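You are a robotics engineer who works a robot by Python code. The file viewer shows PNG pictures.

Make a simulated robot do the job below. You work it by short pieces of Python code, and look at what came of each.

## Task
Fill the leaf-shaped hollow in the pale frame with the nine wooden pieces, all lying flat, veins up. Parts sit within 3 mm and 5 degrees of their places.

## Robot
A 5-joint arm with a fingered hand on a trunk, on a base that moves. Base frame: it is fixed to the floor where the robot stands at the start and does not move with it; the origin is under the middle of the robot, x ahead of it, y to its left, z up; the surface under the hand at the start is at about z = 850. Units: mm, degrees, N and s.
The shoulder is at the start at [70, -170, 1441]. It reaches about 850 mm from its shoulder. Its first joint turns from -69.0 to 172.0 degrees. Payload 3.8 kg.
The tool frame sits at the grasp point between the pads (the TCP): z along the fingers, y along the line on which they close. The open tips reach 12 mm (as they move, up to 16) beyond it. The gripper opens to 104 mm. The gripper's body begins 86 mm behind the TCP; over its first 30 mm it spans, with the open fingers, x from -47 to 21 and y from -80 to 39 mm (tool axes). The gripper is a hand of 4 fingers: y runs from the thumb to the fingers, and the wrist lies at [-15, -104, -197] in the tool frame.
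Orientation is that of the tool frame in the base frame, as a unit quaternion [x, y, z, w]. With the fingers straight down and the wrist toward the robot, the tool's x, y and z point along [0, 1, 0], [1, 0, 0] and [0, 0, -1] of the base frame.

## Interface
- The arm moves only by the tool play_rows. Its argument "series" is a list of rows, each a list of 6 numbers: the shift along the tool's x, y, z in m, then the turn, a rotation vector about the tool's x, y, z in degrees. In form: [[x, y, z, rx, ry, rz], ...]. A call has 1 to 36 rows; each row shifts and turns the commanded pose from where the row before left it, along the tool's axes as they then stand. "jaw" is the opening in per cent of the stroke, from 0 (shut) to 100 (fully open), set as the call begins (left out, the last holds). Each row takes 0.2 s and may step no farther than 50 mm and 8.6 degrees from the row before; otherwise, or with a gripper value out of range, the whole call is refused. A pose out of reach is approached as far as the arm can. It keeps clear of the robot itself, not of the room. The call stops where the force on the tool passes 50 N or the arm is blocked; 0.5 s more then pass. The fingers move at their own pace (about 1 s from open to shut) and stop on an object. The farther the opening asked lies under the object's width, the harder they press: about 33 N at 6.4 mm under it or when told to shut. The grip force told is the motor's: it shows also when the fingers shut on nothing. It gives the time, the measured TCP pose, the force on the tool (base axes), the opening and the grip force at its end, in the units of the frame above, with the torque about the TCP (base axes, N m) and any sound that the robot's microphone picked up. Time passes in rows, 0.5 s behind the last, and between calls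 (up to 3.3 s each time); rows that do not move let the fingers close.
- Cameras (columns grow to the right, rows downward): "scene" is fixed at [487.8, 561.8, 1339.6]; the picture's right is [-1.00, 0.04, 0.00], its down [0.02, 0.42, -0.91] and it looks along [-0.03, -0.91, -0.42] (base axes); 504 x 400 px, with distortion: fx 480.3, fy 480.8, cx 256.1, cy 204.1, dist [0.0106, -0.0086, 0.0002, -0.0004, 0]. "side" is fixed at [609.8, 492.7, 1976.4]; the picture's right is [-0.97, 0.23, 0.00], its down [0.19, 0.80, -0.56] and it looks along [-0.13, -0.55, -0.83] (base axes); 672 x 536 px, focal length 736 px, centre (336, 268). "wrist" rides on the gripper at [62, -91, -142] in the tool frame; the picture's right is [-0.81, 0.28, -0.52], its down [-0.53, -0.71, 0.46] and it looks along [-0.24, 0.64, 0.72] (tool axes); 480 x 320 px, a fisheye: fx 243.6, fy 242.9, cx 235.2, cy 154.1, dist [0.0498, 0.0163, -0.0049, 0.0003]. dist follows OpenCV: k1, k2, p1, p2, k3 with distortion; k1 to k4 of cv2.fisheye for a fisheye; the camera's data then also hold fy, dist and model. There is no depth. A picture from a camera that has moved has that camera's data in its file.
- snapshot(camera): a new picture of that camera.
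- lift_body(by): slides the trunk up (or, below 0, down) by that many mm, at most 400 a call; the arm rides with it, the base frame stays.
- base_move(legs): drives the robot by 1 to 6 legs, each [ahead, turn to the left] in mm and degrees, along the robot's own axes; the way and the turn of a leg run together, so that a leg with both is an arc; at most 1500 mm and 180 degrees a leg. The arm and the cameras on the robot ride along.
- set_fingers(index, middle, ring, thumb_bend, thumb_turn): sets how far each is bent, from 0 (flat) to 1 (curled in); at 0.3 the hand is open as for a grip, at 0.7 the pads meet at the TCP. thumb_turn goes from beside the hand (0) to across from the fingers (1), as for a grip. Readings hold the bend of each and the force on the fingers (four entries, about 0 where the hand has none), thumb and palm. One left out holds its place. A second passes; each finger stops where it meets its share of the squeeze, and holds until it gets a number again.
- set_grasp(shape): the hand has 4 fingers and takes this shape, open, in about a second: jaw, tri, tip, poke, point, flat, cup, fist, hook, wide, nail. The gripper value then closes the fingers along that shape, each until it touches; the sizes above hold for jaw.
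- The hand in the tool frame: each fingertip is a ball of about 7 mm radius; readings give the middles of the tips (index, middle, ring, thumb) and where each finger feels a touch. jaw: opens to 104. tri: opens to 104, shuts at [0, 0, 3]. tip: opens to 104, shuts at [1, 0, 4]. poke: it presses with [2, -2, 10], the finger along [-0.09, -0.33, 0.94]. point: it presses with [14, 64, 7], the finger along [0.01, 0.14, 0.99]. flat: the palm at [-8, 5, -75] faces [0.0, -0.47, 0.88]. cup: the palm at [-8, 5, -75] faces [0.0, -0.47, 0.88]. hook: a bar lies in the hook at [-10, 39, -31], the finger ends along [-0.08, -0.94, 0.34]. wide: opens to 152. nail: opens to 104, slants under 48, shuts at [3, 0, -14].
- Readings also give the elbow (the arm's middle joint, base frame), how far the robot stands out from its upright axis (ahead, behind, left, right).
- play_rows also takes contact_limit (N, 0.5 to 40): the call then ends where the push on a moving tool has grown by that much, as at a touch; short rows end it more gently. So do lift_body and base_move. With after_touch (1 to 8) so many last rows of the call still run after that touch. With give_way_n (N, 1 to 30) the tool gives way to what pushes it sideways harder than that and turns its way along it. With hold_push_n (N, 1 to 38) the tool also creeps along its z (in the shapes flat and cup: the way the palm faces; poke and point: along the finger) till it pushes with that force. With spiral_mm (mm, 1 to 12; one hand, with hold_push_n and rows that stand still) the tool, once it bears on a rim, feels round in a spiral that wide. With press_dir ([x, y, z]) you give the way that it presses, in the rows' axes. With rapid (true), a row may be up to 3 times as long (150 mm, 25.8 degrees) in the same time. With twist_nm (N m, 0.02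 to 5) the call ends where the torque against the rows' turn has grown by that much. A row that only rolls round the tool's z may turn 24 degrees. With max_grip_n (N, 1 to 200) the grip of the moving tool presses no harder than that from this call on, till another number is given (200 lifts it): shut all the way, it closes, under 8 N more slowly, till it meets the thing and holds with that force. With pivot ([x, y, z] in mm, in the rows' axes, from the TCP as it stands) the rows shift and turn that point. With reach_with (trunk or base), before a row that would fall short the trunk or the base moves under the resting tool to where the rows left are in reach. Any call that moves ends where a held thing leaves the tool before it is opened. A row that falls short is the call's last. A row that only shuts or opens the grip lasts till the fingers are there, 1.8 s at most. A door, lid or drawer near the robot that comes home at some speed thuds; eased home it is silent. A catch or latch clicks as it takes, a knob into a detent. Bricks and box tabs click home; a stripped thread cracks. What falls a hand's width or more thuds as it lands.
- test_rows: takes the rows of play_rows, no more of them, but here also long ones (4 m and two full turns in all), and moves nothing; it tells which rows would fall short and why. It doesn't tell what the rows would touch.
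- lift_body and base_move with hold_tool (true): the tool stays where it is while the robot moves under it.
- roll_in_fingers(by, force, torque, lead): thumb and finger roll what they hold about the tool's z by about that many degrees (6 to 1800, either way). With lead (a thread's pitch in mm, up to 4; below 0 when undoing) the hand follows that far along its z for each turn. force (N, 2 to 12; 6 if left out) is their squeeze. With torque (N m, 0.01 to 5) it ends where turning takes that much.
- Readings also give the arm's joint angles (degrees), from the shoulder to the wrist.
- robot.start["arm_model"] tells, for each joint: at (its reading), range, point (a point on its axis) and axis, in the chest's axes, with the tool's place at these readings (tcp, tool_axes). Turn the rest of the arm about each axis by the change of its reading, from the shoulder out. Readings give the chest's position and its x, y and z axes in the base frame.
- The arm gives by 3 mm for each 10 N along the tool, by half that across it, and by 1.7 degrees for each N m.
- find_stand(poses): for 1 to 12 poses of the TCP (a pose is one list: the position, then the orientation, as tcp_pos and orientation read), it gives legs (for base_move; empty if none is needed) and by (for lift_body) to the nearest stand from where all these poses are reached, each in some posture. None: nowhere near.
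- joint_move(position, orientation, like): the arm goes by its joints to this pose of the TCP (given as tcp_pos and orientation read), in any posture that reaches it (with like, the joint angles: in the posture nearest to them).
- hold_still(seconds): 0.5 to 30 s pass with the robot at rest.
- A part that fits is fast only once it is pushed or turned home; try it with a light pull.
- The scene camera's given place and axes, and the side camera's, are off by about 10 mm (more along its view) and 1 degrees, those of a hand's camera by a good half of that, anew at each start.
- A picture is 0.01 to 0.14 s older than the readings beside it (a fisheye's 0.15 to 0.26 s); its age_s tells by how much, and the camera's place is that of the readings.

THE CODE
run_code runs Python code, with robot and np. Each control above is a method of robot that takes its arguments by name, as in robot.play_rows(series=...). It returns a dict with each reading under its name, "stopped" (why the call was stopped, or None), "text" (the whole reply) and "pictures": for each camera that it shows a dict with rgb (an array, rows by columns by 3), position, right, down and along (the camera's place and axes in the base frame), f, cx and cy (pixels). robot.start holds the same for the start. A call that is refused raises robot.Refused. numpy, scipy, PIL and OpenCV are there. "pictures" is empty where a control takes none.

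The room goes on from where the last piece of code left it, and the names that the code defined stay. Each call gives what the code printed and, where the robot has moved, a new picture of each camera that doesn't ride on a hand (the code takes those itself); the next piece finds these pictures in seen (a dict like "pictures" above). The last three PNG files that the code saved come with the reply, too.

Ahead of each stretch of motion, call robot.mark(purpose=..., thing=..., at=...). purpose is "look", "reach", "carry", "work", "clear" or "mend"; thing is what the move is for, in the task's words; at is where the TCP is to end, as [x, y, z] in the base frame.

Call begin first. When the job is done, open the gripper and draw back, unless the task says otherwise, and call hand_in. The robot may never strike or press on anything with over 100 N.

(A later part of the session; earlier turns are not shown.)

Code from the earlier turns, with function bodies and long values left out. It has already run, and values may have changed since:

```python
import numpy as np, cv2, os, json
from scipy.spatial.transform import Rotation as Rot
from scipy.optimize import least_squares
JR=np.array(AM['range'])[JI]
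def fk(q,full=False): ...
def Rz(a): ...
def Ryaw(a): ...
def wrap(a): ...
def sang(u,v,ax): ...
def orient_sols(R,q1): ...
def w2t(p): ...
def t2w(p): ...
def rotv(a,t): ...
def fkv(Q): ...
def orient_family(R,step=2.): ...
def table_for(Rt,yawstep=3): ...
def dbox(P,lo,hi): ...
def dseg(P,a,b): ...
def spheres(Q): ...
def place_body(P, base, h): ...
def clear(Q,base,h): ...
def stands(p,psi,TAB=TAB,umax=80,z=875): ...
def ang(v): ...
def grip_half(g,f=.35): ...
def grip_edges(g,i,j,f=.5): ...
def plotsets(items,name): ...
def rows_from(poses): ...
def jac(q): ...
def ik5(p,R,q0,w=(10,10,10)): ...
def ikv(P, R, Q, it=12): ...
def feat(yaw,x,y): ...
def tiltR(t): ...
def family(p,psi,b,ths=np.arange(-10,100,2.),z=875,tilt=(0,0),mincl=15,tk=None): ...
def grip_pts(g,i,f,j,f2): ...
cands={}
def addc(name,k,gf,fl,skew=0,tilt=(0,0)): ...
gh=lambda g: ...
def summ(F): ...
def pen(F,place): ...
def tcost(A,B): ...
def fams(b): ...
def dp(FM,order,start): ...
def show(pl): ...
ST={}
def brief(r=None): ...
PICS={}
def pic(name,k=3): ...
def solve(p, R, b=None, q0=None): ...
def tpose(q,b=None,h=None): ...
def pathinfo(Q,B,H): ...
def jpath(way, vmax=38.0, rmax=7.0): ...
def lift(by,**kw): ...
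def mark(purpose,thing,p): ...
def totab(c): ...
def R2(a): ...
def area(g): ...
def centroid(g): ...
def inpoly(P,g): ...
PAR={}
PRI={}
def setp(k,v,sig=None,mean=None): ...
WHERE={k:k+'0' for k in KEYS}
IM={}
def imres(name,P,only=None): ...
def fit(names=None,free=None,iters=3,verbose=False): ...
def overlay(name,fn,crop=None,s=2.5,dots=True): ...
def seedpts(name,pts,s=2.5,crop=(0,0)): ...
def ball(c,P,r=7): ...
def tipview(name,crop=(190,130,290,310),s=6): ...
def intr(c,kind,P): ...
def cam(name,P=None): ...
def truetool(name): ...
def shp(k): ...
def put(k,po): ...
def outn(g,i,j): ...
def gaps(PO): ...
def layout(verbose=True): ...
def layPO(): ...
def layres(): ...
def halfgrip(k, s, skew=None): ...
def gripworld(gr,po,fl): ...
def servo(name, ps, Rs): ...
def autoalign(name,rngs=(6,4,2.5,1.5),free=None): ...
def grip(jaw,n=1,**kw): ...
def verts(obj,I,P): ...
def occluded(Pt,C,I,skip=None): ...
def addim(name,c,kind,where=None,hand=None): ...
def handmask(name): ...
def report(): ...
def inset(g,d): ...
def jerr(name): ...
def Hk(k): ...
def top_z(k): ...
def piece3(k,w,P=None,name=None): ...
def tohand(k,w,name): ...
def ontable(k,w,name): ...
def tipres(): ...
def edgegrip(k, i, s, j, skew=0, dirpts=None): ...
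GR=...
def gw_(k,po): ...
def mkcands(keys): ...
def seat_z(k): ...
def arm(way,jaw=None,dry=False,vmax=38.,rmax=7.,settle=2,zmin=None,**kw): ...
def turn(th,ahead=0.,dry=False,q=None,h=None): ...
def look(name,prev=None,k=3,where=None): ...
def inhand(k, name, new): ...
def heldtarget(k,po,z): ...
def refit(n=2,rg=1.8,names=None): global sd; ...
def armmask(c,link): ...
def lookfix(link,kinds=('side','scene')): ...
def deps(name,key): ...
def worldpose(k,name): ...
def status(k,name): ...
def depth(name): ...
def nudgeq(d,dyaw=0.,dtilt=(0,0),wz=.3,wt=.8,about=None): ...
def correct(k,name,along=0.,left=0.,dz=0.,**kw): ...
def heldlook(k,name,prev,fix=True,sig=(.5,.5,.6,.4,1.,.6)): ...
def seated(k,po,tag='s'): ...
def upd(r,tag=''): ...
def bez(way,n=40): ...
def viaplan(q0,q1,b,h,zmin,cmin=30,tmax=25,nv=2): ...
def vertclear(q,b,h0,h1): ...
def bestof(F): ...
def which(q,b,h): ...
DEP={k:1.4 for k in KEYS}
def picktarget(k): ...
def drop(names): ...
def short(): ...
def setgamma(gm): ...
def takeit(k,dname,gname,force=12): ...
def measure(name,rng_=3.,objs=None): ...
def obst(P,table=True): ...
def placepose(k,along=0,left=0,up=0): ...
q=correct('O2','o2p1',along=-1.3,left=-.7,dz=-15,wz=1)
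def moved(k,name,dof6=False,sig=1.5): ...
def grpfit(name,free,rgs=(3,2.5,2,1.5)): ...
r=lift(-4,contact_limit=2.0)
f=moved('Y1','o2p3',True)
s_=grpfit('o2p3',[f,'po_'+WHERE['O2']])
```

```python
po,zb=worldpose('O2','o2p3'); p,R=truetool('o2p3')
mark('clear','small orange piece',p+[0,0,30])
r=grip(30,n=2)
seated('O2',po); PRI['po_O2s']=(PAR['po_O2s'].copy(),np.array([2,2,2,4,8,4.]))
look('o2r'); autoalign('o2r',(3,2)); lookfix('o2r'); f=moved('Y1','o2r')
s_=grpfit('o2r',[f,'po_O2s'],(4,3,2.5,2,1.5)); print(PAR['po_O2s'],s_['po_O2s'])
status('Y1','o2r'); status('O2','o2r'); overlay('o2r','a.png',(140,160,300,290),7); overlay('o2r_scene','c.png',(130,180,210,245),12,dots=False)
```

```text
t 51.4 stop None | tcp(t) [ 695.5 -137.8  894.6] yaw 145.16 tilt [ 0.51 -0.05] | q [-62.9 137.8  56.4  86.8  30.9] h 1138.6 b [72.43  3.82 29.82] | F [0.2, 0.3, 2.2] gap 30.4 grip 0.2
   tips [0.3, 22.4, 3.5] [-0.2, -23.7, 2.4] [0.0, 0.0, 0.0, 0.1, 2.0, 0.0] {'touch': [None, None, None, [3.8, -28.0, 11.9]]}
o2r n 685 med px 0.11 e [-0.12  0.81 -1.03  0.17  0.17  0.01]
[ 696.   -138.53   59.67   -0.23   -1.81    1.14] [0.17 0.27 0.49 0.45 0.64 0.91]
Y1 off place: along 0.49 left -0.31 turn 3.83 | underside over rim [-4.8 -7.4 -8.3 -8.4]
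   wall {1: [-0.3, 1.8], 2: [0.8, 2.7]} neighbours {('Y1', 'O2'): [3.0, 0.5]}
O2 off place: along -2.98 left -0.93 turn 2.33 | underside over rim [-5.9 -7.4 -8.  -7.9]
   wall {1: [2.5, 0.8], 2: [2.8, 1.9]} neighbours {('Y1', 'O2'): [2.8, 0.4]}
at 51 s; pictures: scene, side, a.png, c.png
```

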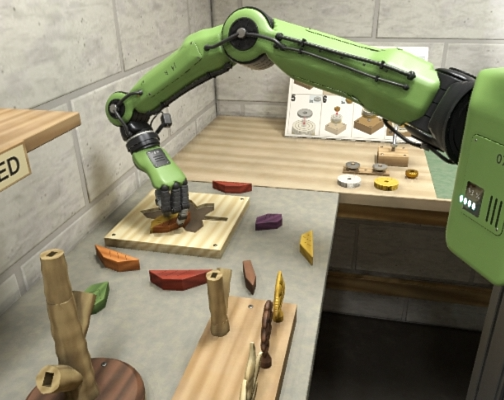

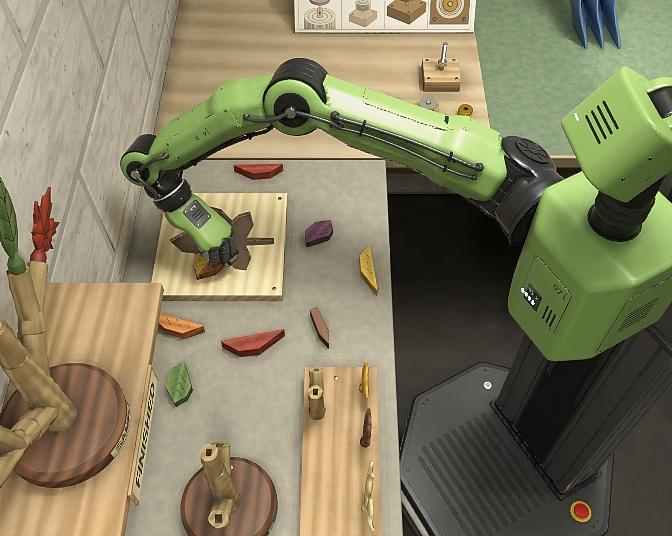

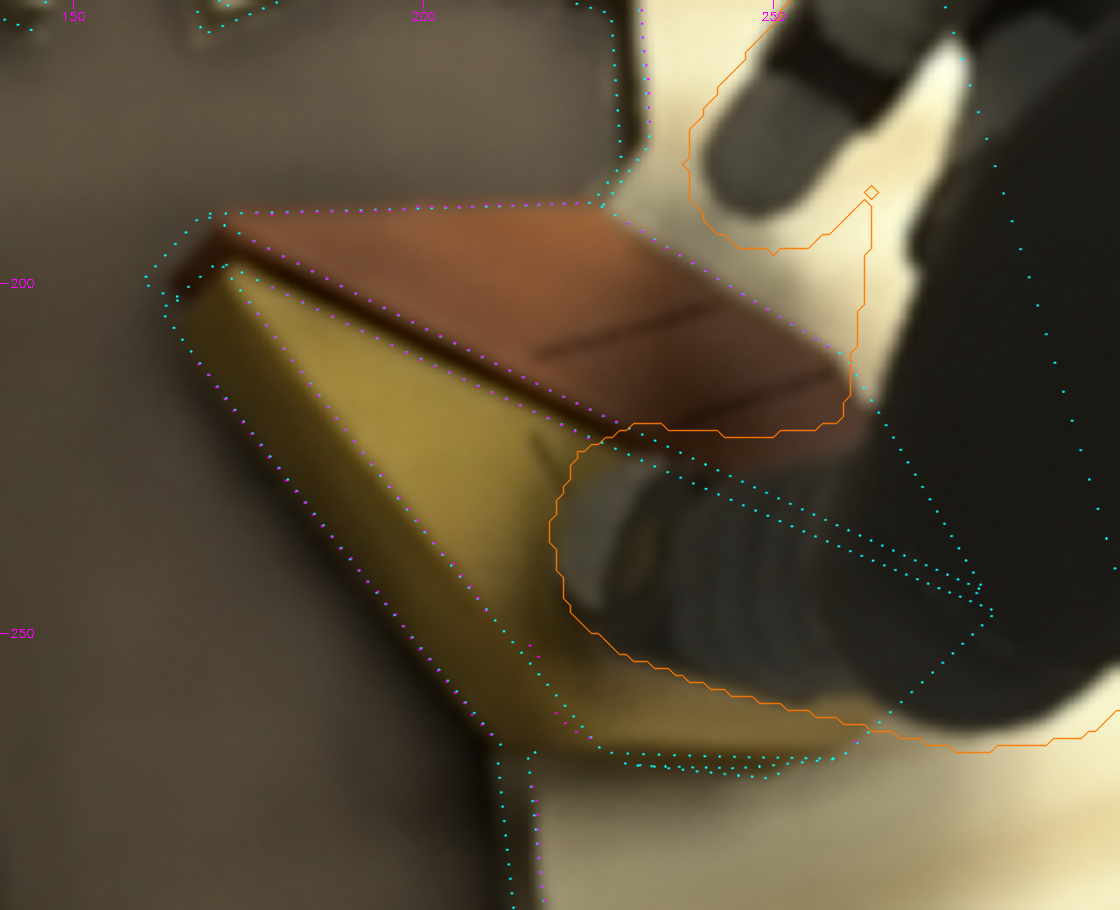

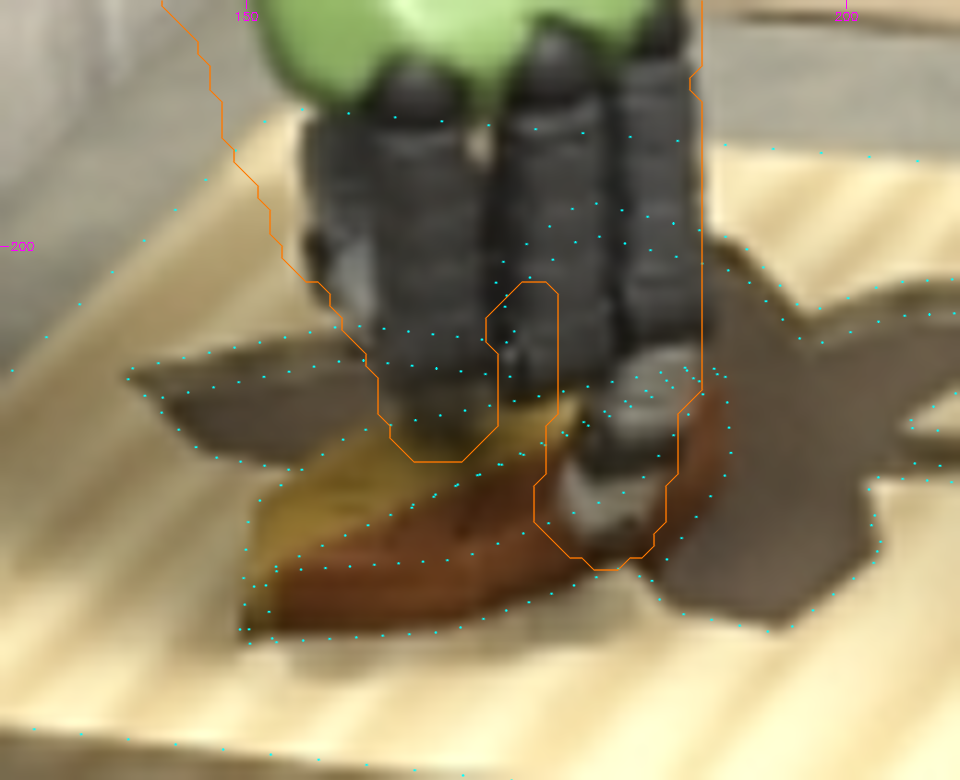

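```python
def moved(k,name,dof6=False,sig=1.5):
    old=PAR['po_'+WHERE[k]].copy(); old[3:]=0; w=f'{k}_{name}_s'; setp('po_'+w,old,[sig,sig,sig]+([.5,2,2] if dof6 else [1e-3]*3)); WHERE[k]=w
    for n in IM:
        if n==name or IM[n].get('link')==name: IM[n]['where'][k]=w
    return 'po_'+w
fs=[moved('Y1','o2r'),moved('O2','o2r')]; s_=grpfit('o2r',fs,(2.5,2,1.5)); status('Y1','o2r'); status('O2','o2r')
PO=layPO(); ax=R2(PO['O2'][2])@[1,0]; lf=R2(PO['O2'][2])@[0,1]
cY,cO=put('Y1',PO['Y1'])[0],put('O2',PO['O2'])[0]; cm=(cY+cO)/2; print('home tips',cY,cO)
for k in('Y1','O2'): c=put(k,PAR['po_'+WHERE[k]][:3])[0]; print(k,'tip now',(c-cm)@ax,(c-cm)@lf)
p,R=truetool('o2r'); print('tcp',p,(p[:2]-cm)@ax,(p[:2]-cm)@lf,seat_z('Y1'),seat_z('O2'))
def qat(P,dyaw=0.,name='o2r',**kw):
    p,R=truetool(name); return nudgeq(np.array(P)-p,dyaw,**kw)
zc=seat_z('Y1')-1.0
qa=qat(np.r_[cm-17*ax,p[2]+8],wz=1); qb=qat(np.r_[cm-15*ax,zc],wz=1); qc=qat(np.r_[cm-2*ax,zc],wz=1); print(qa,qb,qc)
```

```text
Y1 off place: along 1.02 left -0.57 turn 2.81 | underside over rim [-7. -7. -7. -7.]
   wall {1: [-0.5, 1.0], 2: [0.0, 1.5]} neighbours {('Y1', 'O2'): [2.9, 0.6]}
O2 off place: along -2.42 left -0.62 turn 1.40 | underside over rim [-7. -7. -7. -7.]
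   wall {1: [1.9, 0.8], 2: [2.3, 2.0]} neighbours {('Y1', 'O2'): [2.9, 0.6]}
home tips [ 679.31 -183.78] [ 677.79 -183.65]
Y1 tip now 0.9037589008351963 -3.928725637213522
O2 tip now -2.523030723646818 -1.1735087318896298
tcp [ 695.34 -137.08  893.82] 48.3123398133334 11.058486477867405 882.9817295644821 884.7138163726098
nudge [-25.83 -60.91   7.95] [ 5.58  7.63 -0.13] dq [-3.39 -7.23 -8.4  14.31 -6.1 ]
nudge [-24.79 -59.23 -11.89] [ 4.53  6.11 -0.11] dq [-4.67 -6.94 -6.69 10.09 -6.8 ]
nudge [-17.79 -48.29 -11.88] [ 3.4   4.58 -0.08] dq [-3.97 -5.55 -5.55  7.7  -5.58]
[-66.48 130.37  48.6  100.27  24.82] [-67.76 130.65  50.3   96.05  24.11] [-67.06 132.04  51.45  93.66  25.34]
at 51 s; pictures: none, as the robot has not moved
```

```python
def qfree(P,name,q0=None,wt=.4,wy=.4,tip=(0,0,3.5),mg=2.5,yaw=None):
    # joints that bring the fingertips' middle to P (true frame), orientation soft
    p,R=truetool(name); pc,Rc=tpose(PICS[name]['q'],PICS[name]['b'],PICS[name]['h']); off=p-pc; tip=np.array(tip,float); Rn=Ryaw(ang(Rc[:,1]) if yaw is None else yaw)
    def f(q):
        pp,RR=tpose(q); return np.r_[(pp+RR@tip+off-P)*3,Rot.from_matrix(RR@Rn.T).as_rotvec(degrees=True)*[wt,wt,wy]]
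    q0=np.clip(ST['q'] if q0 is None else q0,JR[:,0]+mg+.01,JR[:,1]-mg-.01); s=least_squares(f,q0,bounds=(JR[:,0]+mg,JR[:,1]-mg)); e=f(s.x)
    print('  q',s.x.round(1),'miss',(e[:3]/3).round(1),'turned',(e[3:]/[wt,wt,wy]).round(1)); return s.x
zb_=seat_z('Y1')-4.5
qa=qfree(np.r_[cm-17*ax-1.5*lf,p[2]+5],'o2r'); qb=qfree(np.r_[cm-14*ax-2*lf,zb_],'o2r',qa); qc=qfree(np.r_[cm-2*ax+.5*lf,zb_],'o2r',qb)
```

```text
q [-63.5 128.1  51.4  97.   26.5] miss [ 0.  0. -0.] turned [ 6.7  5.3 -3.3]
  q [-63.5 127.3  54.6  91.   25.5] miss [0. 0. 0.] turned [ 6.7  2.5 -4.2]
  q [-63.5 129.2  55.4  89.6  26.4] miss [0. 0. 0.] turned [ 5.4  1.9 -3.3]
at 51 s; pictures: none, as the robot has not moved
```

```python
def pathrows(Q): return rows_from([fk(q) for q in Q])
def armq(Qs,jaw=None,settle=2,**kw):
    Q=np.vstack([ST['q'],Qs]); cl,W,tl=pathinfo(Q,ST['b'],ST['h']); rows=pathrows(Q)+[[0.]*6]*settle
    print(f'armq: {len(rows)} rows, clearance {cl.min():.0f}'); t=robot.test_rows(series=rows)['text']
    if not t.startswith('every row'): print(t); raise RuntimeError('rows fall short')
    assert cl.min()>3
    if jaw is not None: kw['jaw']=jaw
    r=upd(robot.play_rows(series=rows,**kw),'arm'); ST['q']=Q[-1] if r['stopped'] is None else ST['qm'].copy(); brief(); print('   mean force',r.get('mean force'),'touch',r.get('touch')); return r
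qu=qfree(np.r_[p[:2],p[2]+8],'o2r'); qa=qfree(np.r_[cm-16*ax-2*lf,p[2]+5],'o2r')
qb=qfree(np.r_[cm-14*ax-2*lf,zb_],'o2r',qa); qc=qfree(np.r_[cm-1*ax+.5*lf,zb_],'o2r',qb)
mark('work','small orange piece',np.r_[cm-2*ax,zb_+3.5])
armq([qu,qu*.8+qa*.2,qu*.3+qa*.7,qa],settle=0)
armq([qa,(qa+qb)/2,qb],jaw=0,max_grip_n=6,contact_limit=4)
look('o2u'); autoalign('o2u',(4,3,2,1.5)); overlay('o2u','a.png'); pt,Rt=truetool('o2u'); tp=np.array(ST['r']['fingertips'])
for i in(0,3): x=pt+Rt@tp[i]; print((x[:2]-cm)@ax,(x[:2]-cm)@lf,x[2])
```

```text
q [-62.2 137.5  56.3  88.   31.4] miss [ 0.  0. -0.] turned [ 0.2  0.2 -0.1]
  q [-63.5 128.3  51.4  96.8  26.5] miss [ 0.  0. -0.] turned [ 6.6  5.1 -3.3]
  q [-63.5 127.3  54.6  91.   25.5] miss [0. 0. 0.] turned [ 6.7  2.5 -4.2]
  q [-63.5 129.4  55.5  89.4  26.5] miss [0. 0. 0.] turned [ 5.3  1.8 -3.3]
armq: 4 rows, clearance 23
t 52.7 stop None | tcp(t) [ 672.5 -199.6  902.3] yaw 142.31 tilt [-8.06 -2.66] | q [-63.2 128.4  50.9  97.4  26.3] h 1138.6 b [72.52  3.81 29.82] | F [0.1, 0.0, 0.4] gap 32.1 grip 0.1
   mean force None touch None
armq: 5 rows, clearance 33
t 55.6 stop None | tcp(t) [ 672.2 -197.3  883.2] yaw 141.35 tilt [-6.34 -3.83] | q [-63.3 127.6  54.1  91.9  25.6] h 1138.6 b [72.6   3.79 29.82] | F [-0.3, 0.0, 0.9] gap 0.0 grip 5.2
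   mean force [-0.08, 0.33, 0.07] touch None
o2u n 556 med px 0.12 e [-0.56  0.6  -0.41  0.2  -0.03 -0.02]
-15.003586996824929 2.5191490384872397 878.7353032806041
-14.60148561086778 -7.603897388614601 878.4155447621054
at 56 s; pictures: scene, side, a.png
```

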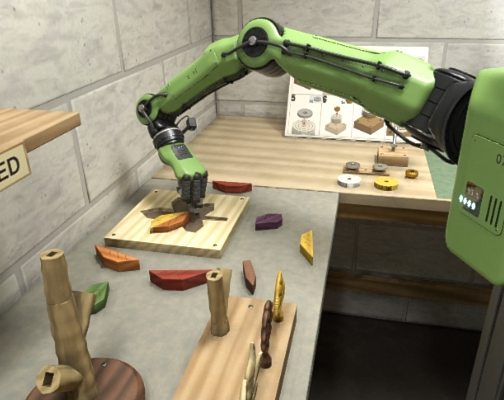

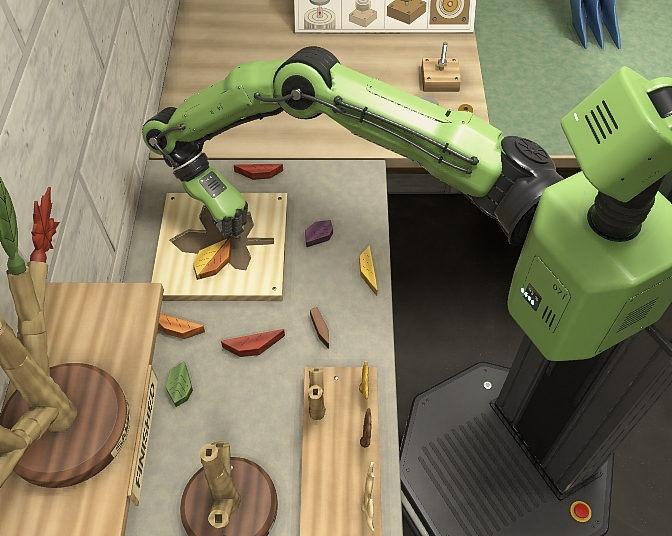

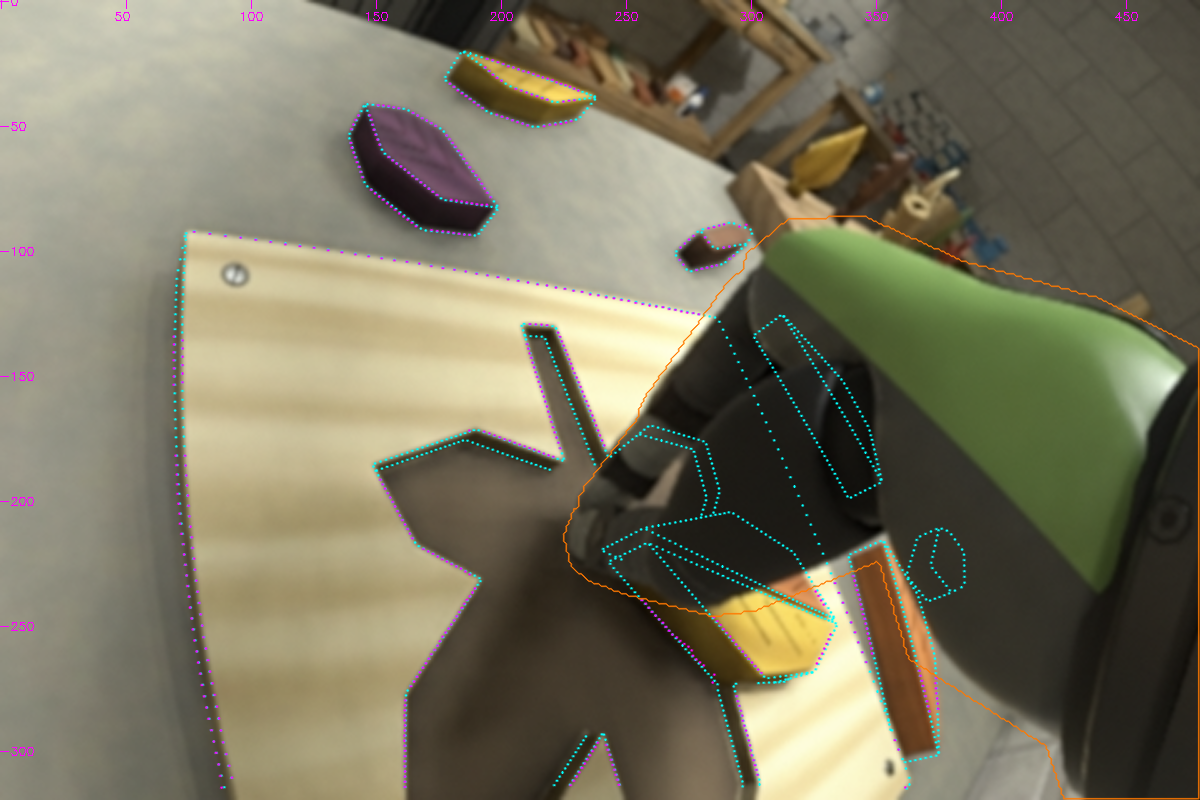

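```python
tm=(tp[0]+tp[3])/2
q1_=qfree(np.r_[cm-5*ax-2.2*lf,zb_],'o2u',tip=tm); q2_=qfree(np.r_[cm-0.5*ax+.8*lf,zb_],'o2u',q1_,tip=tm)
armq([q1_,(q1_+q2_)/2,q2_],contact_limit=2.5)
look('o2v'); autoalign('o2v',(4,3,2)); lookfix('o2v'); fs=[moved('Y1','o2v'),moved('O2','o2v')]; s_=grpfit('o2v',fs,(3,2.5,2,1.5)); status('Y1','o2v'); status('O2','o2v')
pt,Rt=truetool('o2v'); tp=np.array(ST['r']['fingertips'])
for i in(0,3): x=pt+Rt@tp[i]; print((x[:2]-cm)@ax,(x[:2]-cm)@lf,x[2])
overlay('o2v_side','b.png',(170,190,290,300),8,dots=False)
```

```text
q [-63.5 129.   55.2  89.2  29.3] miss [ 0.  0. -0.] turned [ 4.   2.4 -2. ]
  q [-63.5 129.8  55.7  88.8  29.8] miss [ 0.  0. -0.] turned [ 3.4  2.5 -1.6]
armq: 5 rows, clearance 37
t 57.0 stop stopped in row 3: the force on the tool changed by as much as was asked; the commanded pose now lies on the row's line, as far along as the tool got | tcp(t) [ 677.6 -187.6  881.1] yaw 139.45 tilt [-4.44 -1.17] | q [-63.4 129.7  55.   89.6  29.6] h 1138.6 b [72.62  3.74 29.82] | F [-0.7, 0.6, 0.2] gap 0.0 grip 3.2
   mean force None touch None
o2v n 569 med px 0.13 e [-0.35  1.05 -0.12  0.12  0.   -0.  ]
Y1 off place: along 1.79 left 0.35 turn 0.65 | underside over rim [-7. -7. -7. -7.]
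   wall {1: [0.4, 0.9], 2: [-0.3, 0.1]} neighbours {('Y1', 'O2'): [0.3, 2.1]}
O2 off place: along 0.36 left 0.17 turn 1.73 | underside over rim [-7. -7. -7. -7.]
   wall {1: [1.0, -0.3], 2: [-0.0, -0.6]} neighbours {('Y1', 'O2'): [0.3, 2.1]}
-3.84387124541595 2.105805879356315 877.393004171815
-2.716364495630132 -5.803622202046388 876.8455775061263
at 57 s; pictures: scene, side, b.png
```

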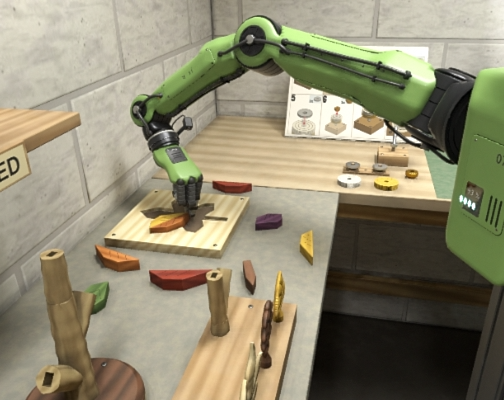

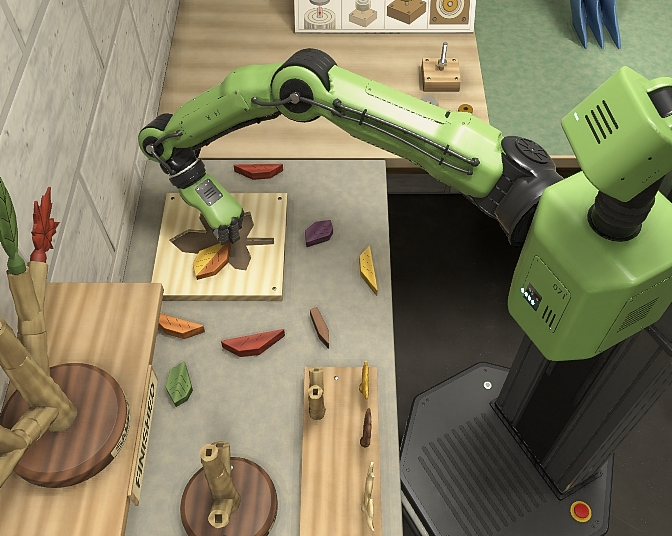

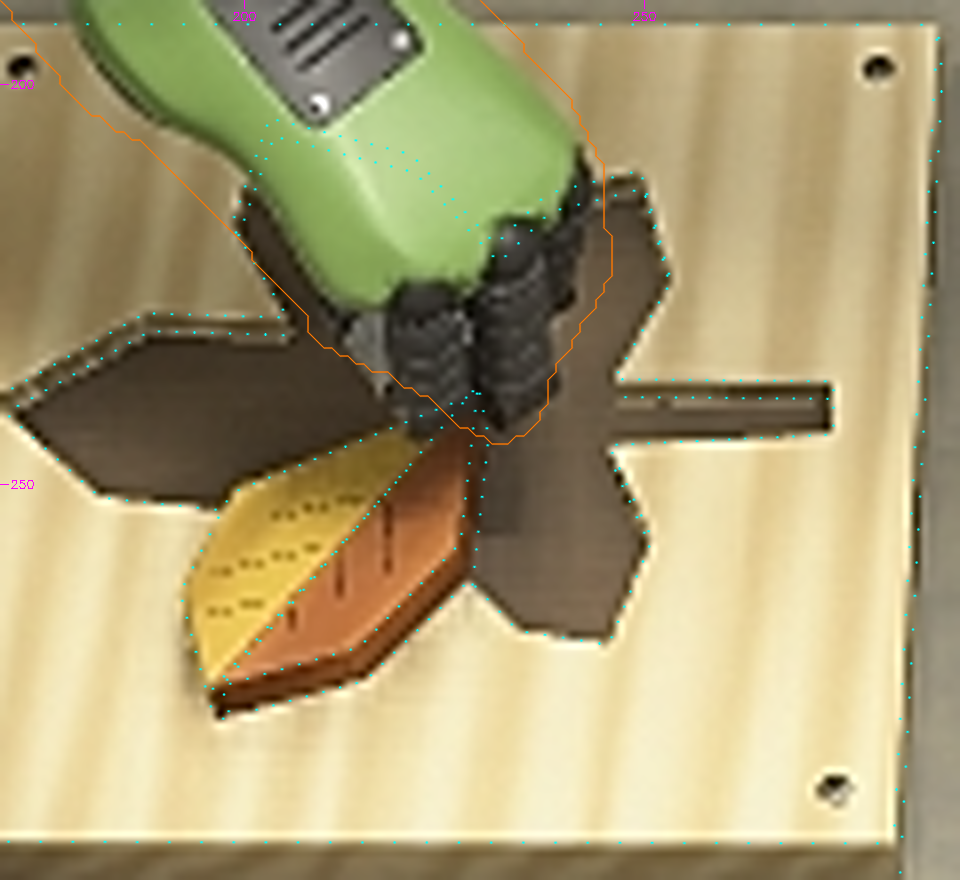

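```python
drop(['o2p2','o2p3','o2r','o2u','o2t'])
GR['O1']=(edgegrip('O1',1,11,3),0); GR['R2']=(edgegrip('R2',1,14,3),0); mkcands(['O1','R2','Y2','R1'])
b=ST['b'][:2]
for k in('O1','R2'):
    _,p_,a,p2,a2,_=cands[k]; print(k,GR[k][0]); print(family(p_,a,b,ths=np.arange(34,46,2.),z=top_z(k)+2)[:,2:].round(1)); print(family(p2,a2,b,ths=np.arange(34,46,2.),z=seat_z(k)+1)[:,2:].round(1))
```

```text
O1 {'p': array([-0.09, -2.29]), 'a': np.float64(-89.45255439053805), 'w': np.float64(24.5788316509516), 's2': np.float64(52.54196381048481), 'L2': np.float64(111.85786391744385), 'L1': np.float64(34.130482832363995), 'off': 0.4744867331524117, 'skews': (-0.04791104107457045, 0.04791104107457045)}
[[  34.   967.9  -33.7  136.7   74.6   49.3  108.7   47.7   10.3    1.4   10.3]
 [  34.   889.3  -29.6  140.5   66.9   60.2  113.4   47.7    6.5    1.5   10.3]
 [  36.  1053.2  -39.4  130.5   79.1   39.7  102.8   47.7   16.5    0.4    3.1]
 [  38.  1097.2  -42.6  126.2   80.1   35.6   99.4   47.7   20.8    0.3    2.2]
 [  40.  1130.   -45.   122.3   80.1   33.    96.7   47.7   21.     0.3    1.8]
 [  42.  1156.7  -46.9  118.6   79.7   31.3   94.3   47.7   19.1    0.3    1.6]
 [  44.  1179.5  -48.4  115.1   79.1   30.    92.1   47.7   17.6    0.3    1.4]]
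[[  36.  1318.5   22.7   38.6   67.7 -108.1  106.8   33.5    6.9    0.5    3.6]
 [  38.  1373.8   21.2   37.4   58.   -98.5  109.8   33.5   16.5    0.4    2.3]
 [  40.  1411.6   21.3   36.8   49.1  -90.7  111.8   33.5   24.3    0.3    1.8]
 [  42.  1439.4   22.1   36.7   40.5  -83.9  113.1   33.5   31.1    0.3    1.5]
 [  44.  1459.5   23.6   36.9   32.   -77.6  113.9   33.5   30.     0.3    1.4]]
R2 {'p': array([4.33, 2.47]), 'a': np.float64(87.61929818669809), 'w': np.float64(27.859378779865473), 's2': np.float64(49.62132081282821), 'L2': np.float64(113.7795710138104), 'L1': np.float64(33.32267417613352), 'off': 4.411794381220379, 'skews': (2.4893924874820925, -2.489392487482064)}
[[  34.  1080.1  -34.7  133.3  102.9   36.4   84.    50.1   13.7    0.4    3.7]
 [  34.   876.1  -14.7  142.2   91.3   62.9  100.    50.1    4.8    0.6    3.9]
 [  36.  1131.5  -40.5  128.9  102.9   31.4   79.4   50.1   18.1    0.3    2.3]
 [  38.  1166.5  -44.4  125.1  102.2   28.5   76.1   50.1   21.6    0.2    1.7]
 [  40.  1194.   -47.4  121.6  101.3   26.6   73.3   50.1   18.6    0.2    1.4]
 [  42.  1216.9  -49.8  118.2  100.3   25.3   71.    50.1   16.2    0.2    1.2]
 [  44.  1236.7  -51.8  114.9   99.1   24.4   68.9   50.1   14.2    0.2    1.1]]
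[[  34.  1156.5  -50.1  115.5   63.3   58.2   74.    58.3   15.9    0.3    2.1]
 [  36.  1178.7  -51.7  112.4   62.6   57.2   72.2   58.3   14.3    0.3    1.9]
 [  38.  1197.5  -53.   109.4   61.6   56.5   70.6   58.3   13.     0.3    1.7]
 [  40.  1213.9  -54.1  106.5   60.5   56.2   69.1   58.3   11.9    0.3    1.6]
 [  42.  1228.3  -55.   103.7   59.2   56.1   67.8   58.3   11.     0.3    1.5]
 [  44.  1241.2  -55.8  100.9   57.9   56.2   66.5   58.3   10.2    0.3    1.5]]
at 57 s; pictures: none, as the robot has not moved
```

```python
ps,Rs=picktarget('O1'); bb=np.r_[ST['b'][:2],38.5]; q,pz=solve(ps,Rs,bb,[-43,125,80,35,99]); print(q,ps[2]-pz)
x=pt+Rt@tm
qk=qfree(np.r_[x[:2]-7*ax,x[2]+3],'o2v',tip=tm); qu=qfree(np.r_[x[:2]-8*ax,x[2]+24],'o2v',qk,tip=tm,wt=.2)
q0_=ST['q'].copy(); ST['q']=qu; way=viaplan(qu,q,ST['b'],ST['h'],908,tmax=20); Q=jpath([qu]+way); ST['q']=q0_
Qs=np.vstack([qk,(qk+qu)/2,Q]); cl,W,tl=pathinfo(Qs,ST['b'],ST['h']); print(W[::2].round(0),cl.min()); assert W[3:,2].min()>902
turn(38.5,dry=True,q=q)
mark('reach','large orange piece',ps)
armq(Qs,settle=0); look('o1a'); lookfix('o1a')
turn(38.5); look('o1h')
autoalign('o1a',(5,3,2)); fs=[moved('Y1','o1a'),moved('O2','o1a')]; grpfit('o1a',fs); status('Y1','o1a'); status('O2','o1a')
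IM['o1h']['where']=dict(WHERE); autoalign('o1h',(6,4,2.5,1.5)); overlay('o1a','a.png'); overlay('o1h','b.png')
```

```text
[-43.28 125.17  80.13  34.83  98.68] 1105.9817066892663
  q [-63.5 129.   54.1  91.3  30.7] miss [ 0.  0. -0.] turned [ 3.7  3.9 -1.2]
  q [-62.9 129.6  51.5  96.5  31.2] miss [ 0.  0. -0.] turned [ 4.2  5.8 -0.2]
  via: clear 30 z 905..919 tilt 7 length 118 (direct 114) rows 13
[[ 674. -192.  884.]
 [ 673. -193.  905.]
 [ 683. -184.  913.]
 [ 700. -167.  919.]
 [ 716. -152.  917.]
 [ 730. -138.  913.]
 [ 742. -124.  909.]
 [ 751. -113.  908.]] 29.50390723219334
turn 8.7: clearance 48, tcp [ 753. -111.  908.] [762.  -7. 908.]
armq: 16 rows, clearance 30
t 60.7 stop None | tcp(t) [ 752.9 -111.   909.3] yaw 64.94 tilt [-0.22  0.08] | q [-43.2 125.1  80.   35.1  98.6] h 1138.6 b [72.62  3.74 29.82] | F [0.3, 0.2, -0.3] gap 0.0 grip 6.0
   mean force None touch None
turn 8.7: clearance 48, tcp [ 753. -111.  908.] [762.  -7. 908.]
t 64.5 stop None | tcp(t) [763.5  -8.  908.3] yaw 73.60 tilt [-0.11  0.03] | q [-43.3 125.2  79.9  35.1  98.6] h 1138.6 b [71.55  5.26 38.48] | F [-0.7, -0.9, 0.2] gap 0.0 grip 5.7
o1a n 613 med px 0.13 e [ 0.53  0.04 -0.61 -0.2  -0.16 -0.15]
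Y1 off place: along 1.51 left 0.26 turn -0.39 | underside over rim [-7. -7. -7. -7.]
   wall {1: [0.5, 0.5], 2: [-0.2, -0.4]} neighbours {('Y1', 'O2'): [-0.2, 1.4]}
O2 off place: along 0.76 left -0.42 turn 0.53 | underside over rim [-7. -7. -7. -7.]
   wall {1: [1.3, 0.7], 2: [0.4, 0.5]} neighbours {('Y1', 'O2'): [-0.2, 1.4]}
o1h n 487 med px 0.14 e [ 0.56  0.52 -0.2  -0.04 -0.35 -0.15]
at 66 s; pictures: scene, side, a.png, b.png
```

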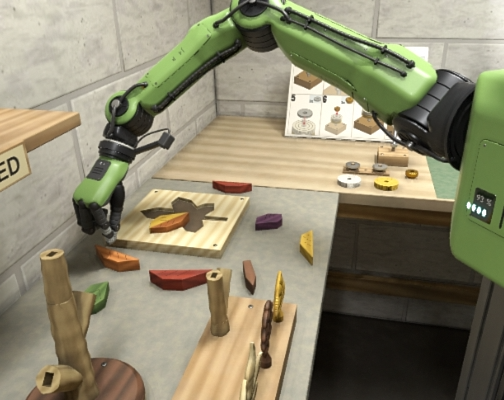

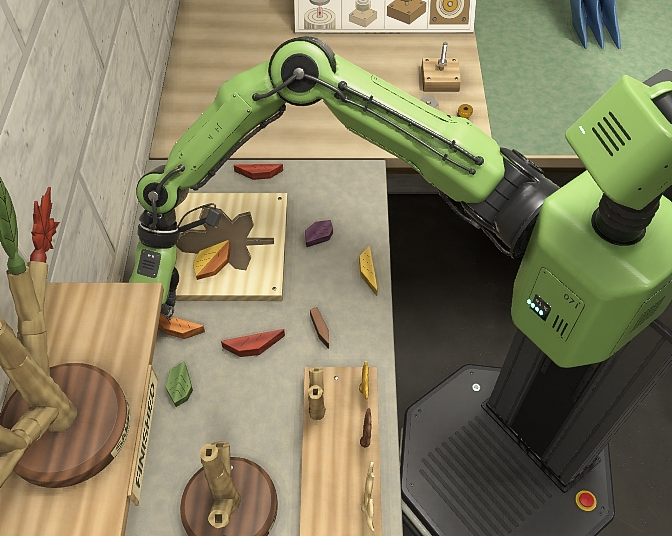

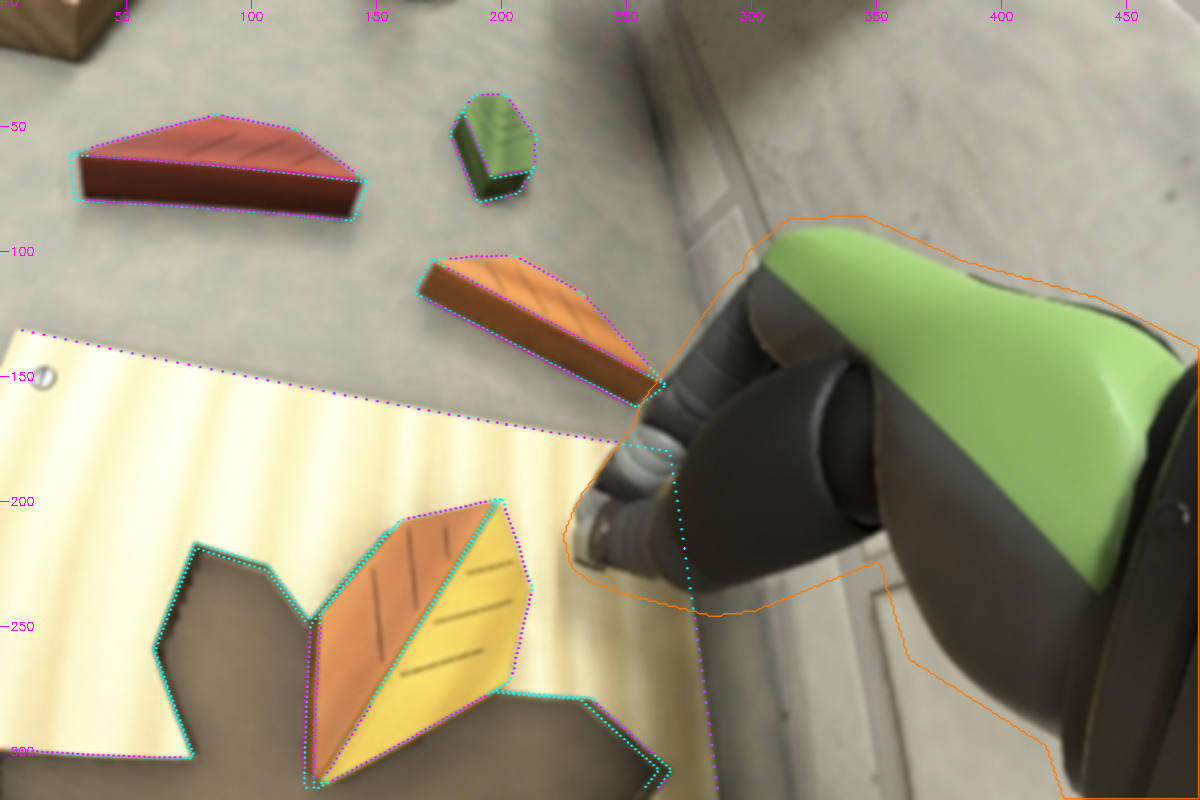

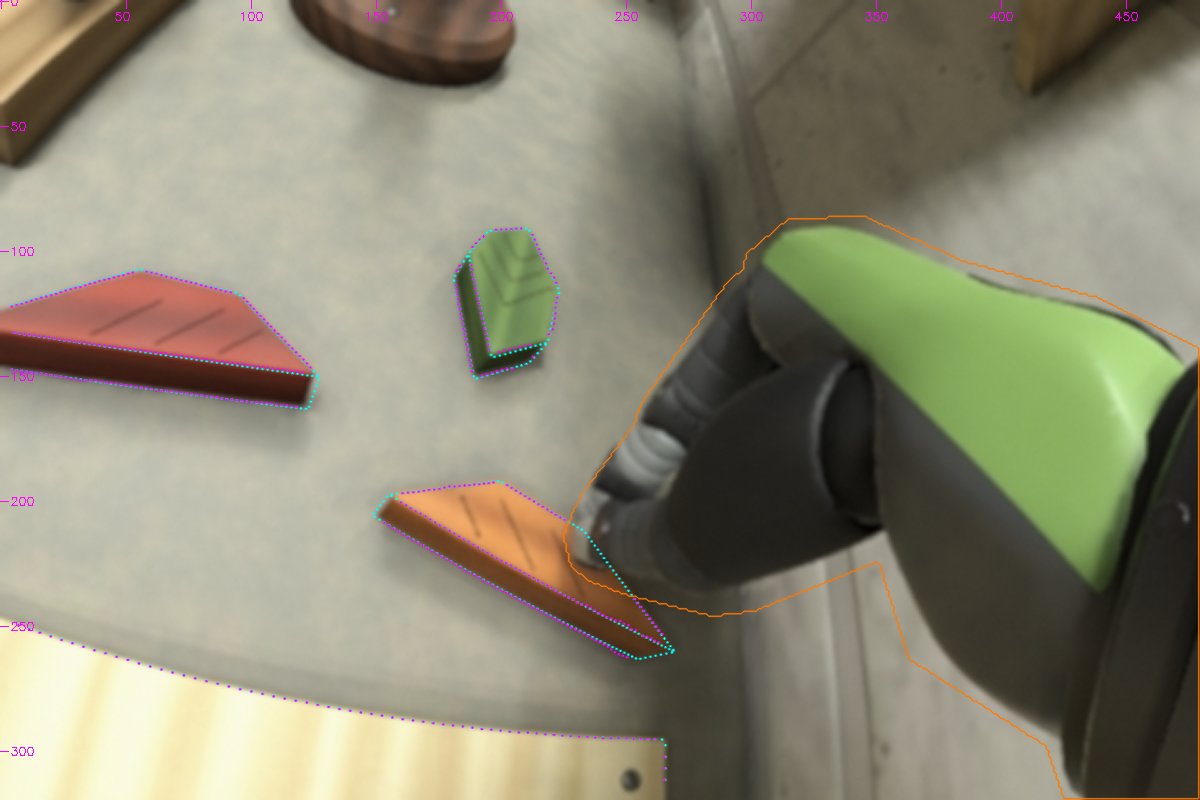

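```python
drop(['o2v']); refit(2,1.8); short()
def pick(k,hov,jaw=None,force=12):
    ps,Rs=picktarget(k); q,by=servo(hov,ps,Rs)
    pt,Rt=truetool(hov); small=np.linalg.norm((ps-pt)[:2])<1.6 and Rot.from_matrix(Rs@Rt.T).magnitude()<np.radians(.8)
    if small and jaw is None: by=ps[2]-pt[2]
    else: arm([q],jaw=jaw,settle=0)
    lift(by)
    d=hov+'d'; look(d); autoalign(d,(4,2.5,1.5)); p,R=truetool(d); print('miss',((p-ps)@R).round(2))
    return d
DEP['O1']=.8
d=pick('O1','o1h',jaw=42); overlay(d,'a.png',(140,140,320,290),6)
```

```text
n 12872 median |r| px 0.087
zt [851.6] Hf [19.92] D [7.17] tb [0.] gaps [0.76 1.26] 0.14 cw [-2.22 -1.97  4.99 -0.63  0.58  0.46] [-0.01 -0.6  -0.55  0.    0.34] {'Y1': 18.9, 'O2': 20.5, 'R2': 23.8, 'O1': 22.4, 'Y2': 20.0, 'R1': 20.1, 'G': 17.5, 'P': 17.6, 'S': 22.2}
servo: shift [ -1.57  -0.05 -33.64] turn [-0.09  0.21 -0.03] dq [-0.2  -0.05  0.25 -0.22  0.02] arm dz -2.5 trunk -31.2
arm: 1 rows, clearance 49, tcp z 906..908, tilt max 0, end [759.8  -6.  905.8]
t 69.1 stop None | tcp(t) [762.6  -8.4 906.7] yaw 73.60 tilt [-0.08  0.14] | q [-43.4 124.9  80.2  34.8  98.4] h 1138.6 b [72.08  4.73 38.5 ] | F [0.0, 0.1, -0.6] gap 8.0 grip 0.1
   q err [ 0.08 -0.22 -0.18  0.19 -0.3 ]
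t 70.4 stop None | tcp(t) [761.3  -9.  875.2] yaw 73.60 tilt [-0.08  0.14] | q [-43.4 125.   80.2  34.9  98.4] h 1107.6 b [72.    4.58 38.51] | F [-0.3, 1.0, 0.5] gap 44.5 grip 0.1
o1hd n 474 med px 0.12 e [ 0.66 -0.02 -1.65  0.   -0.11 -0.07]
miss [-0.4  -0.36  1.12]
at 70 s; pictures: scene, side, a.png
```

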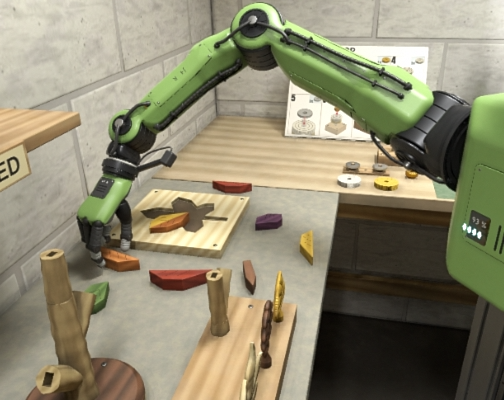

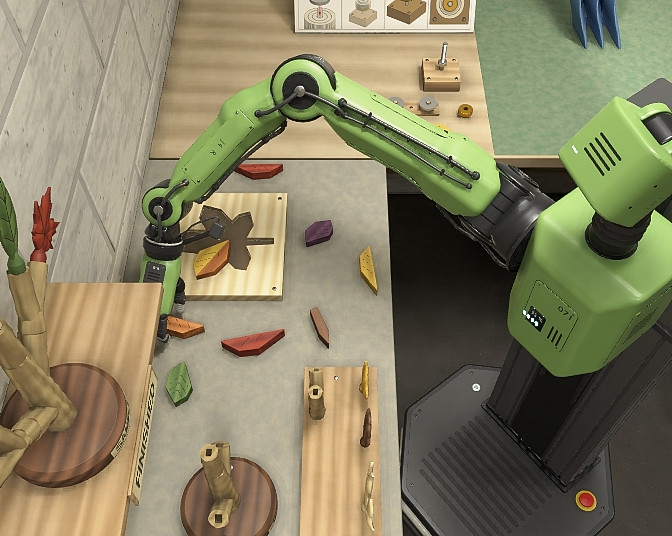

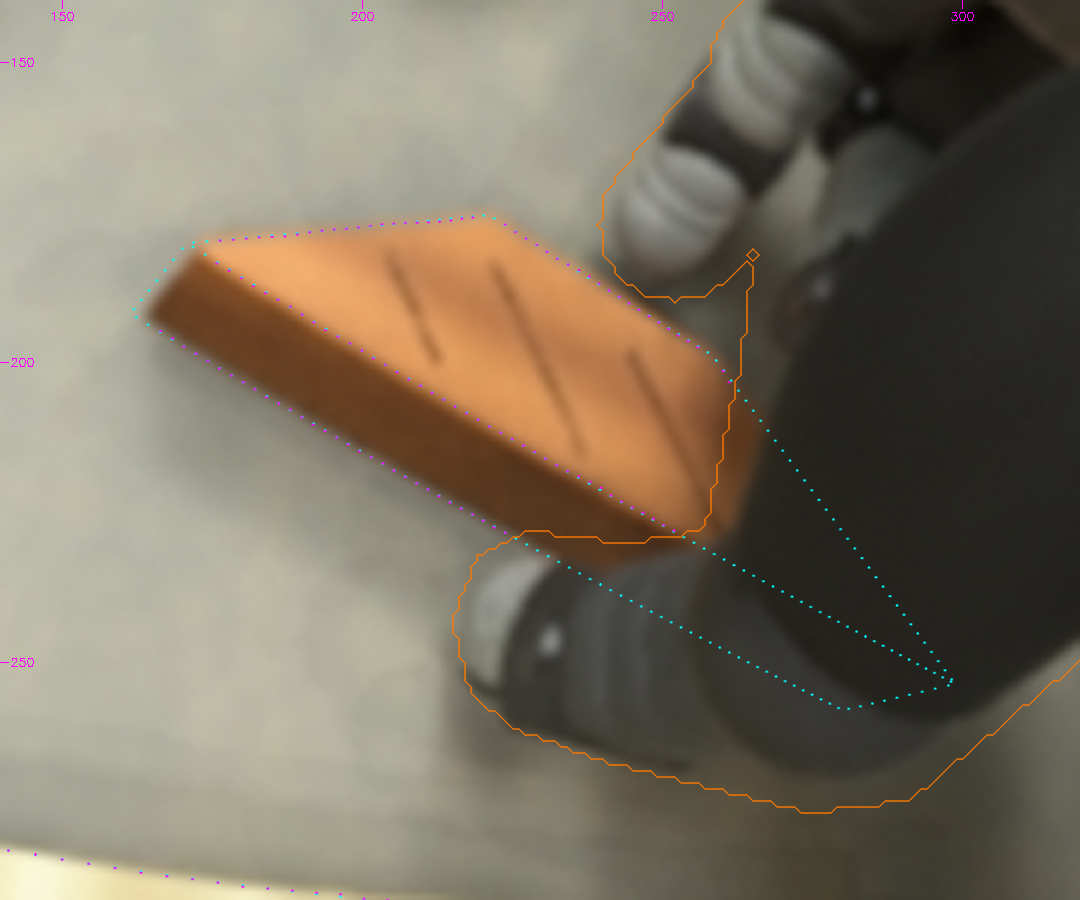

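```python
takeit('O1','o1hd','o1g')
ps,Rs=placepose('O1',-1.5,1.5); q,pz=solve(ps,Rs,None,[21,37,56,-96,110]); hp=ps[2]-pz; print(q,hp)
h1=hp+22; print(vertclear(ST['q'],ST['b'],ST['h'],h1)); way=viaplan(ST['q'],q,ST['b'],h1,925,tmax=20)
cl,W,tl=pathinfo(bez([ST['q']]+way,14),ST['b'],h1); print(np.c_[W,cl,tl].round(0))
```

```text
t 72.3 stop None | tcp(t) [761.7  -7.2 874.7] yaw 73.60 tilt [-0.08  0.14] | q [-43.4 124.9  80.2  34.8  98.4] h 1107.6 b [72.    4.48 38.51] | F [0.2, 0.7, -0.7] gap 23.6 grip 12.7
   tips [1.3, 18.2, 4.0] [-1.3, -17.2, 2.1] [9.8, 0.1, 0.0, 0.0, 10.0, 0.1] {'touch': [[1.7, 12.9, 4.3], None, None, [-0.2, -11.9, 2.0]]}
in hand [-2.43  0.04 88.32  0.79  0.63  0.38] [0.15 0.11 0.18 0.2  0.23 0.13] e [ 0.09 -0.35 -1.21  0.32  0.17 -0.05]
[ 19.79  37.74  59.31 -98.14 109.95] 1373.516156152091
38.98643144221927
  via: clear 34 z 908..1163 tilt 22 length 346 (direct 320) rows 27
[[ 760.   -6. 1163.   50.    0.]
 [ 769.  -38. 1130.   42.    4.]
 [ 774.  -64. 1101.   36.    9.]
 [ 776.  -86. 1076.   34.   13.]
 [ 777. -104. 1056.   34.   16.]
 [ 778. -120. 1041.   35.   19.]
 [ 780. -135. 1029.   37.   21.]
 [ 781. -151. 1018.   40.   22.]
 [ 781. -166. 1007.   44.   22.]
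 [ 779. -180.  993.   50.   20.]
 [ 775. -192.  975.   58.   17.]
 [ 768. -199.  954.   70.   13.]
 [ 757. -202.  931.   62.    7.]
 [ 739. -199.  908.   37.    1.]]
at 72 s; pictures: scene, side
```

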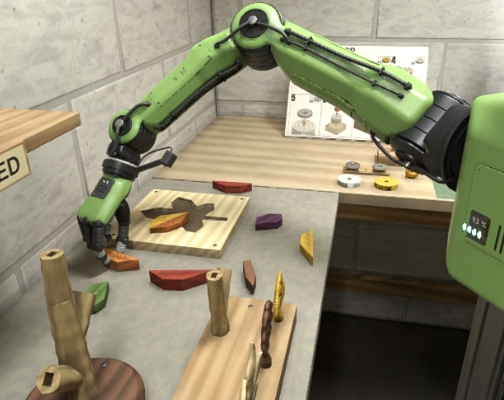

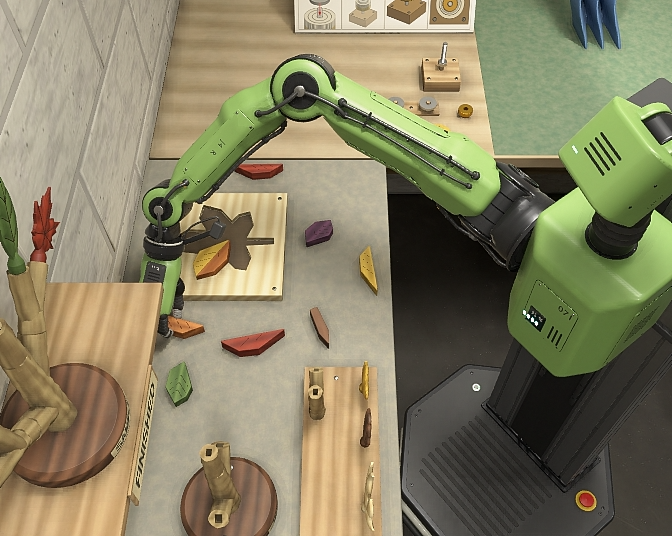

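```python
mark('carry','large orange piece',ps)
lift(hp+26-ST['h']); assert ST['r']['finger_gap']>18
way=viaplan(ST['q'],q,ST['b'],ST['h'],930,tmax=20)
arm(way,zmin=905); heldlook('O1','o1p1',None,sig=(1,1,1.5,.8,2,2)); overlay('o1p1','a.png'); overlay('o1p1_side','b.png',(160,180,280,290),8); overlay('o1p1_scene','c.png',(110,160,230,260),8)
```

```text
t 76.1 stop None | tcp(t) [ 762.5   -8.8 1165.9] yaw 73.71 tilt [-0.19  0.17] | q [-43.2 124.9  80.1  35.2  98.5] h 1398.6 b [72.06  4.33 38.51] | F [0.3, 0.3, -0.4] gap 22.8 grip 11.7
  via: clear 34 z 911..1166 tilt 22 length 346 (direct 320) rows 27
arm: 27 rows, clearance 34, tcp z 911..1166, tilt max 22, end [ 738.6 -199.1  911.1]
t 82.0 stop None | tcp(t) [ 740.6 -200.1  911.7] yaw -90.28 tilt [-0.43  0.29] | q [ 19.9  37.7  59.1 -97.9 109.7] h 1398.6 b [72.14  4.17 38.52] | F [0.5, 0.5, -0.3] gap 22.7 grip 12.4
   q err [ 0.11 -0.04 -0.21  0.24 -0.25]
o1p1 n 397 med px 0.14 e [-2.53  0.15  0.09  0.12  0.01 -0.13]
in hand [-2.33  1.31 89.16  0.51 -2.08  0.68] sd [0.22 0.13 0.33 0.3  0.34 0.52]
O1 off place: along 0.14 left 0.57 turn 0.93 | underside over rim [18.9 19.5 19.2 17.9]
   wall {1: [1.4, 1.9], 2: [1.2, 1.9]} neighbours {}
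at 82 s; pictures: scene, side, a.png, b.png, c.png
```

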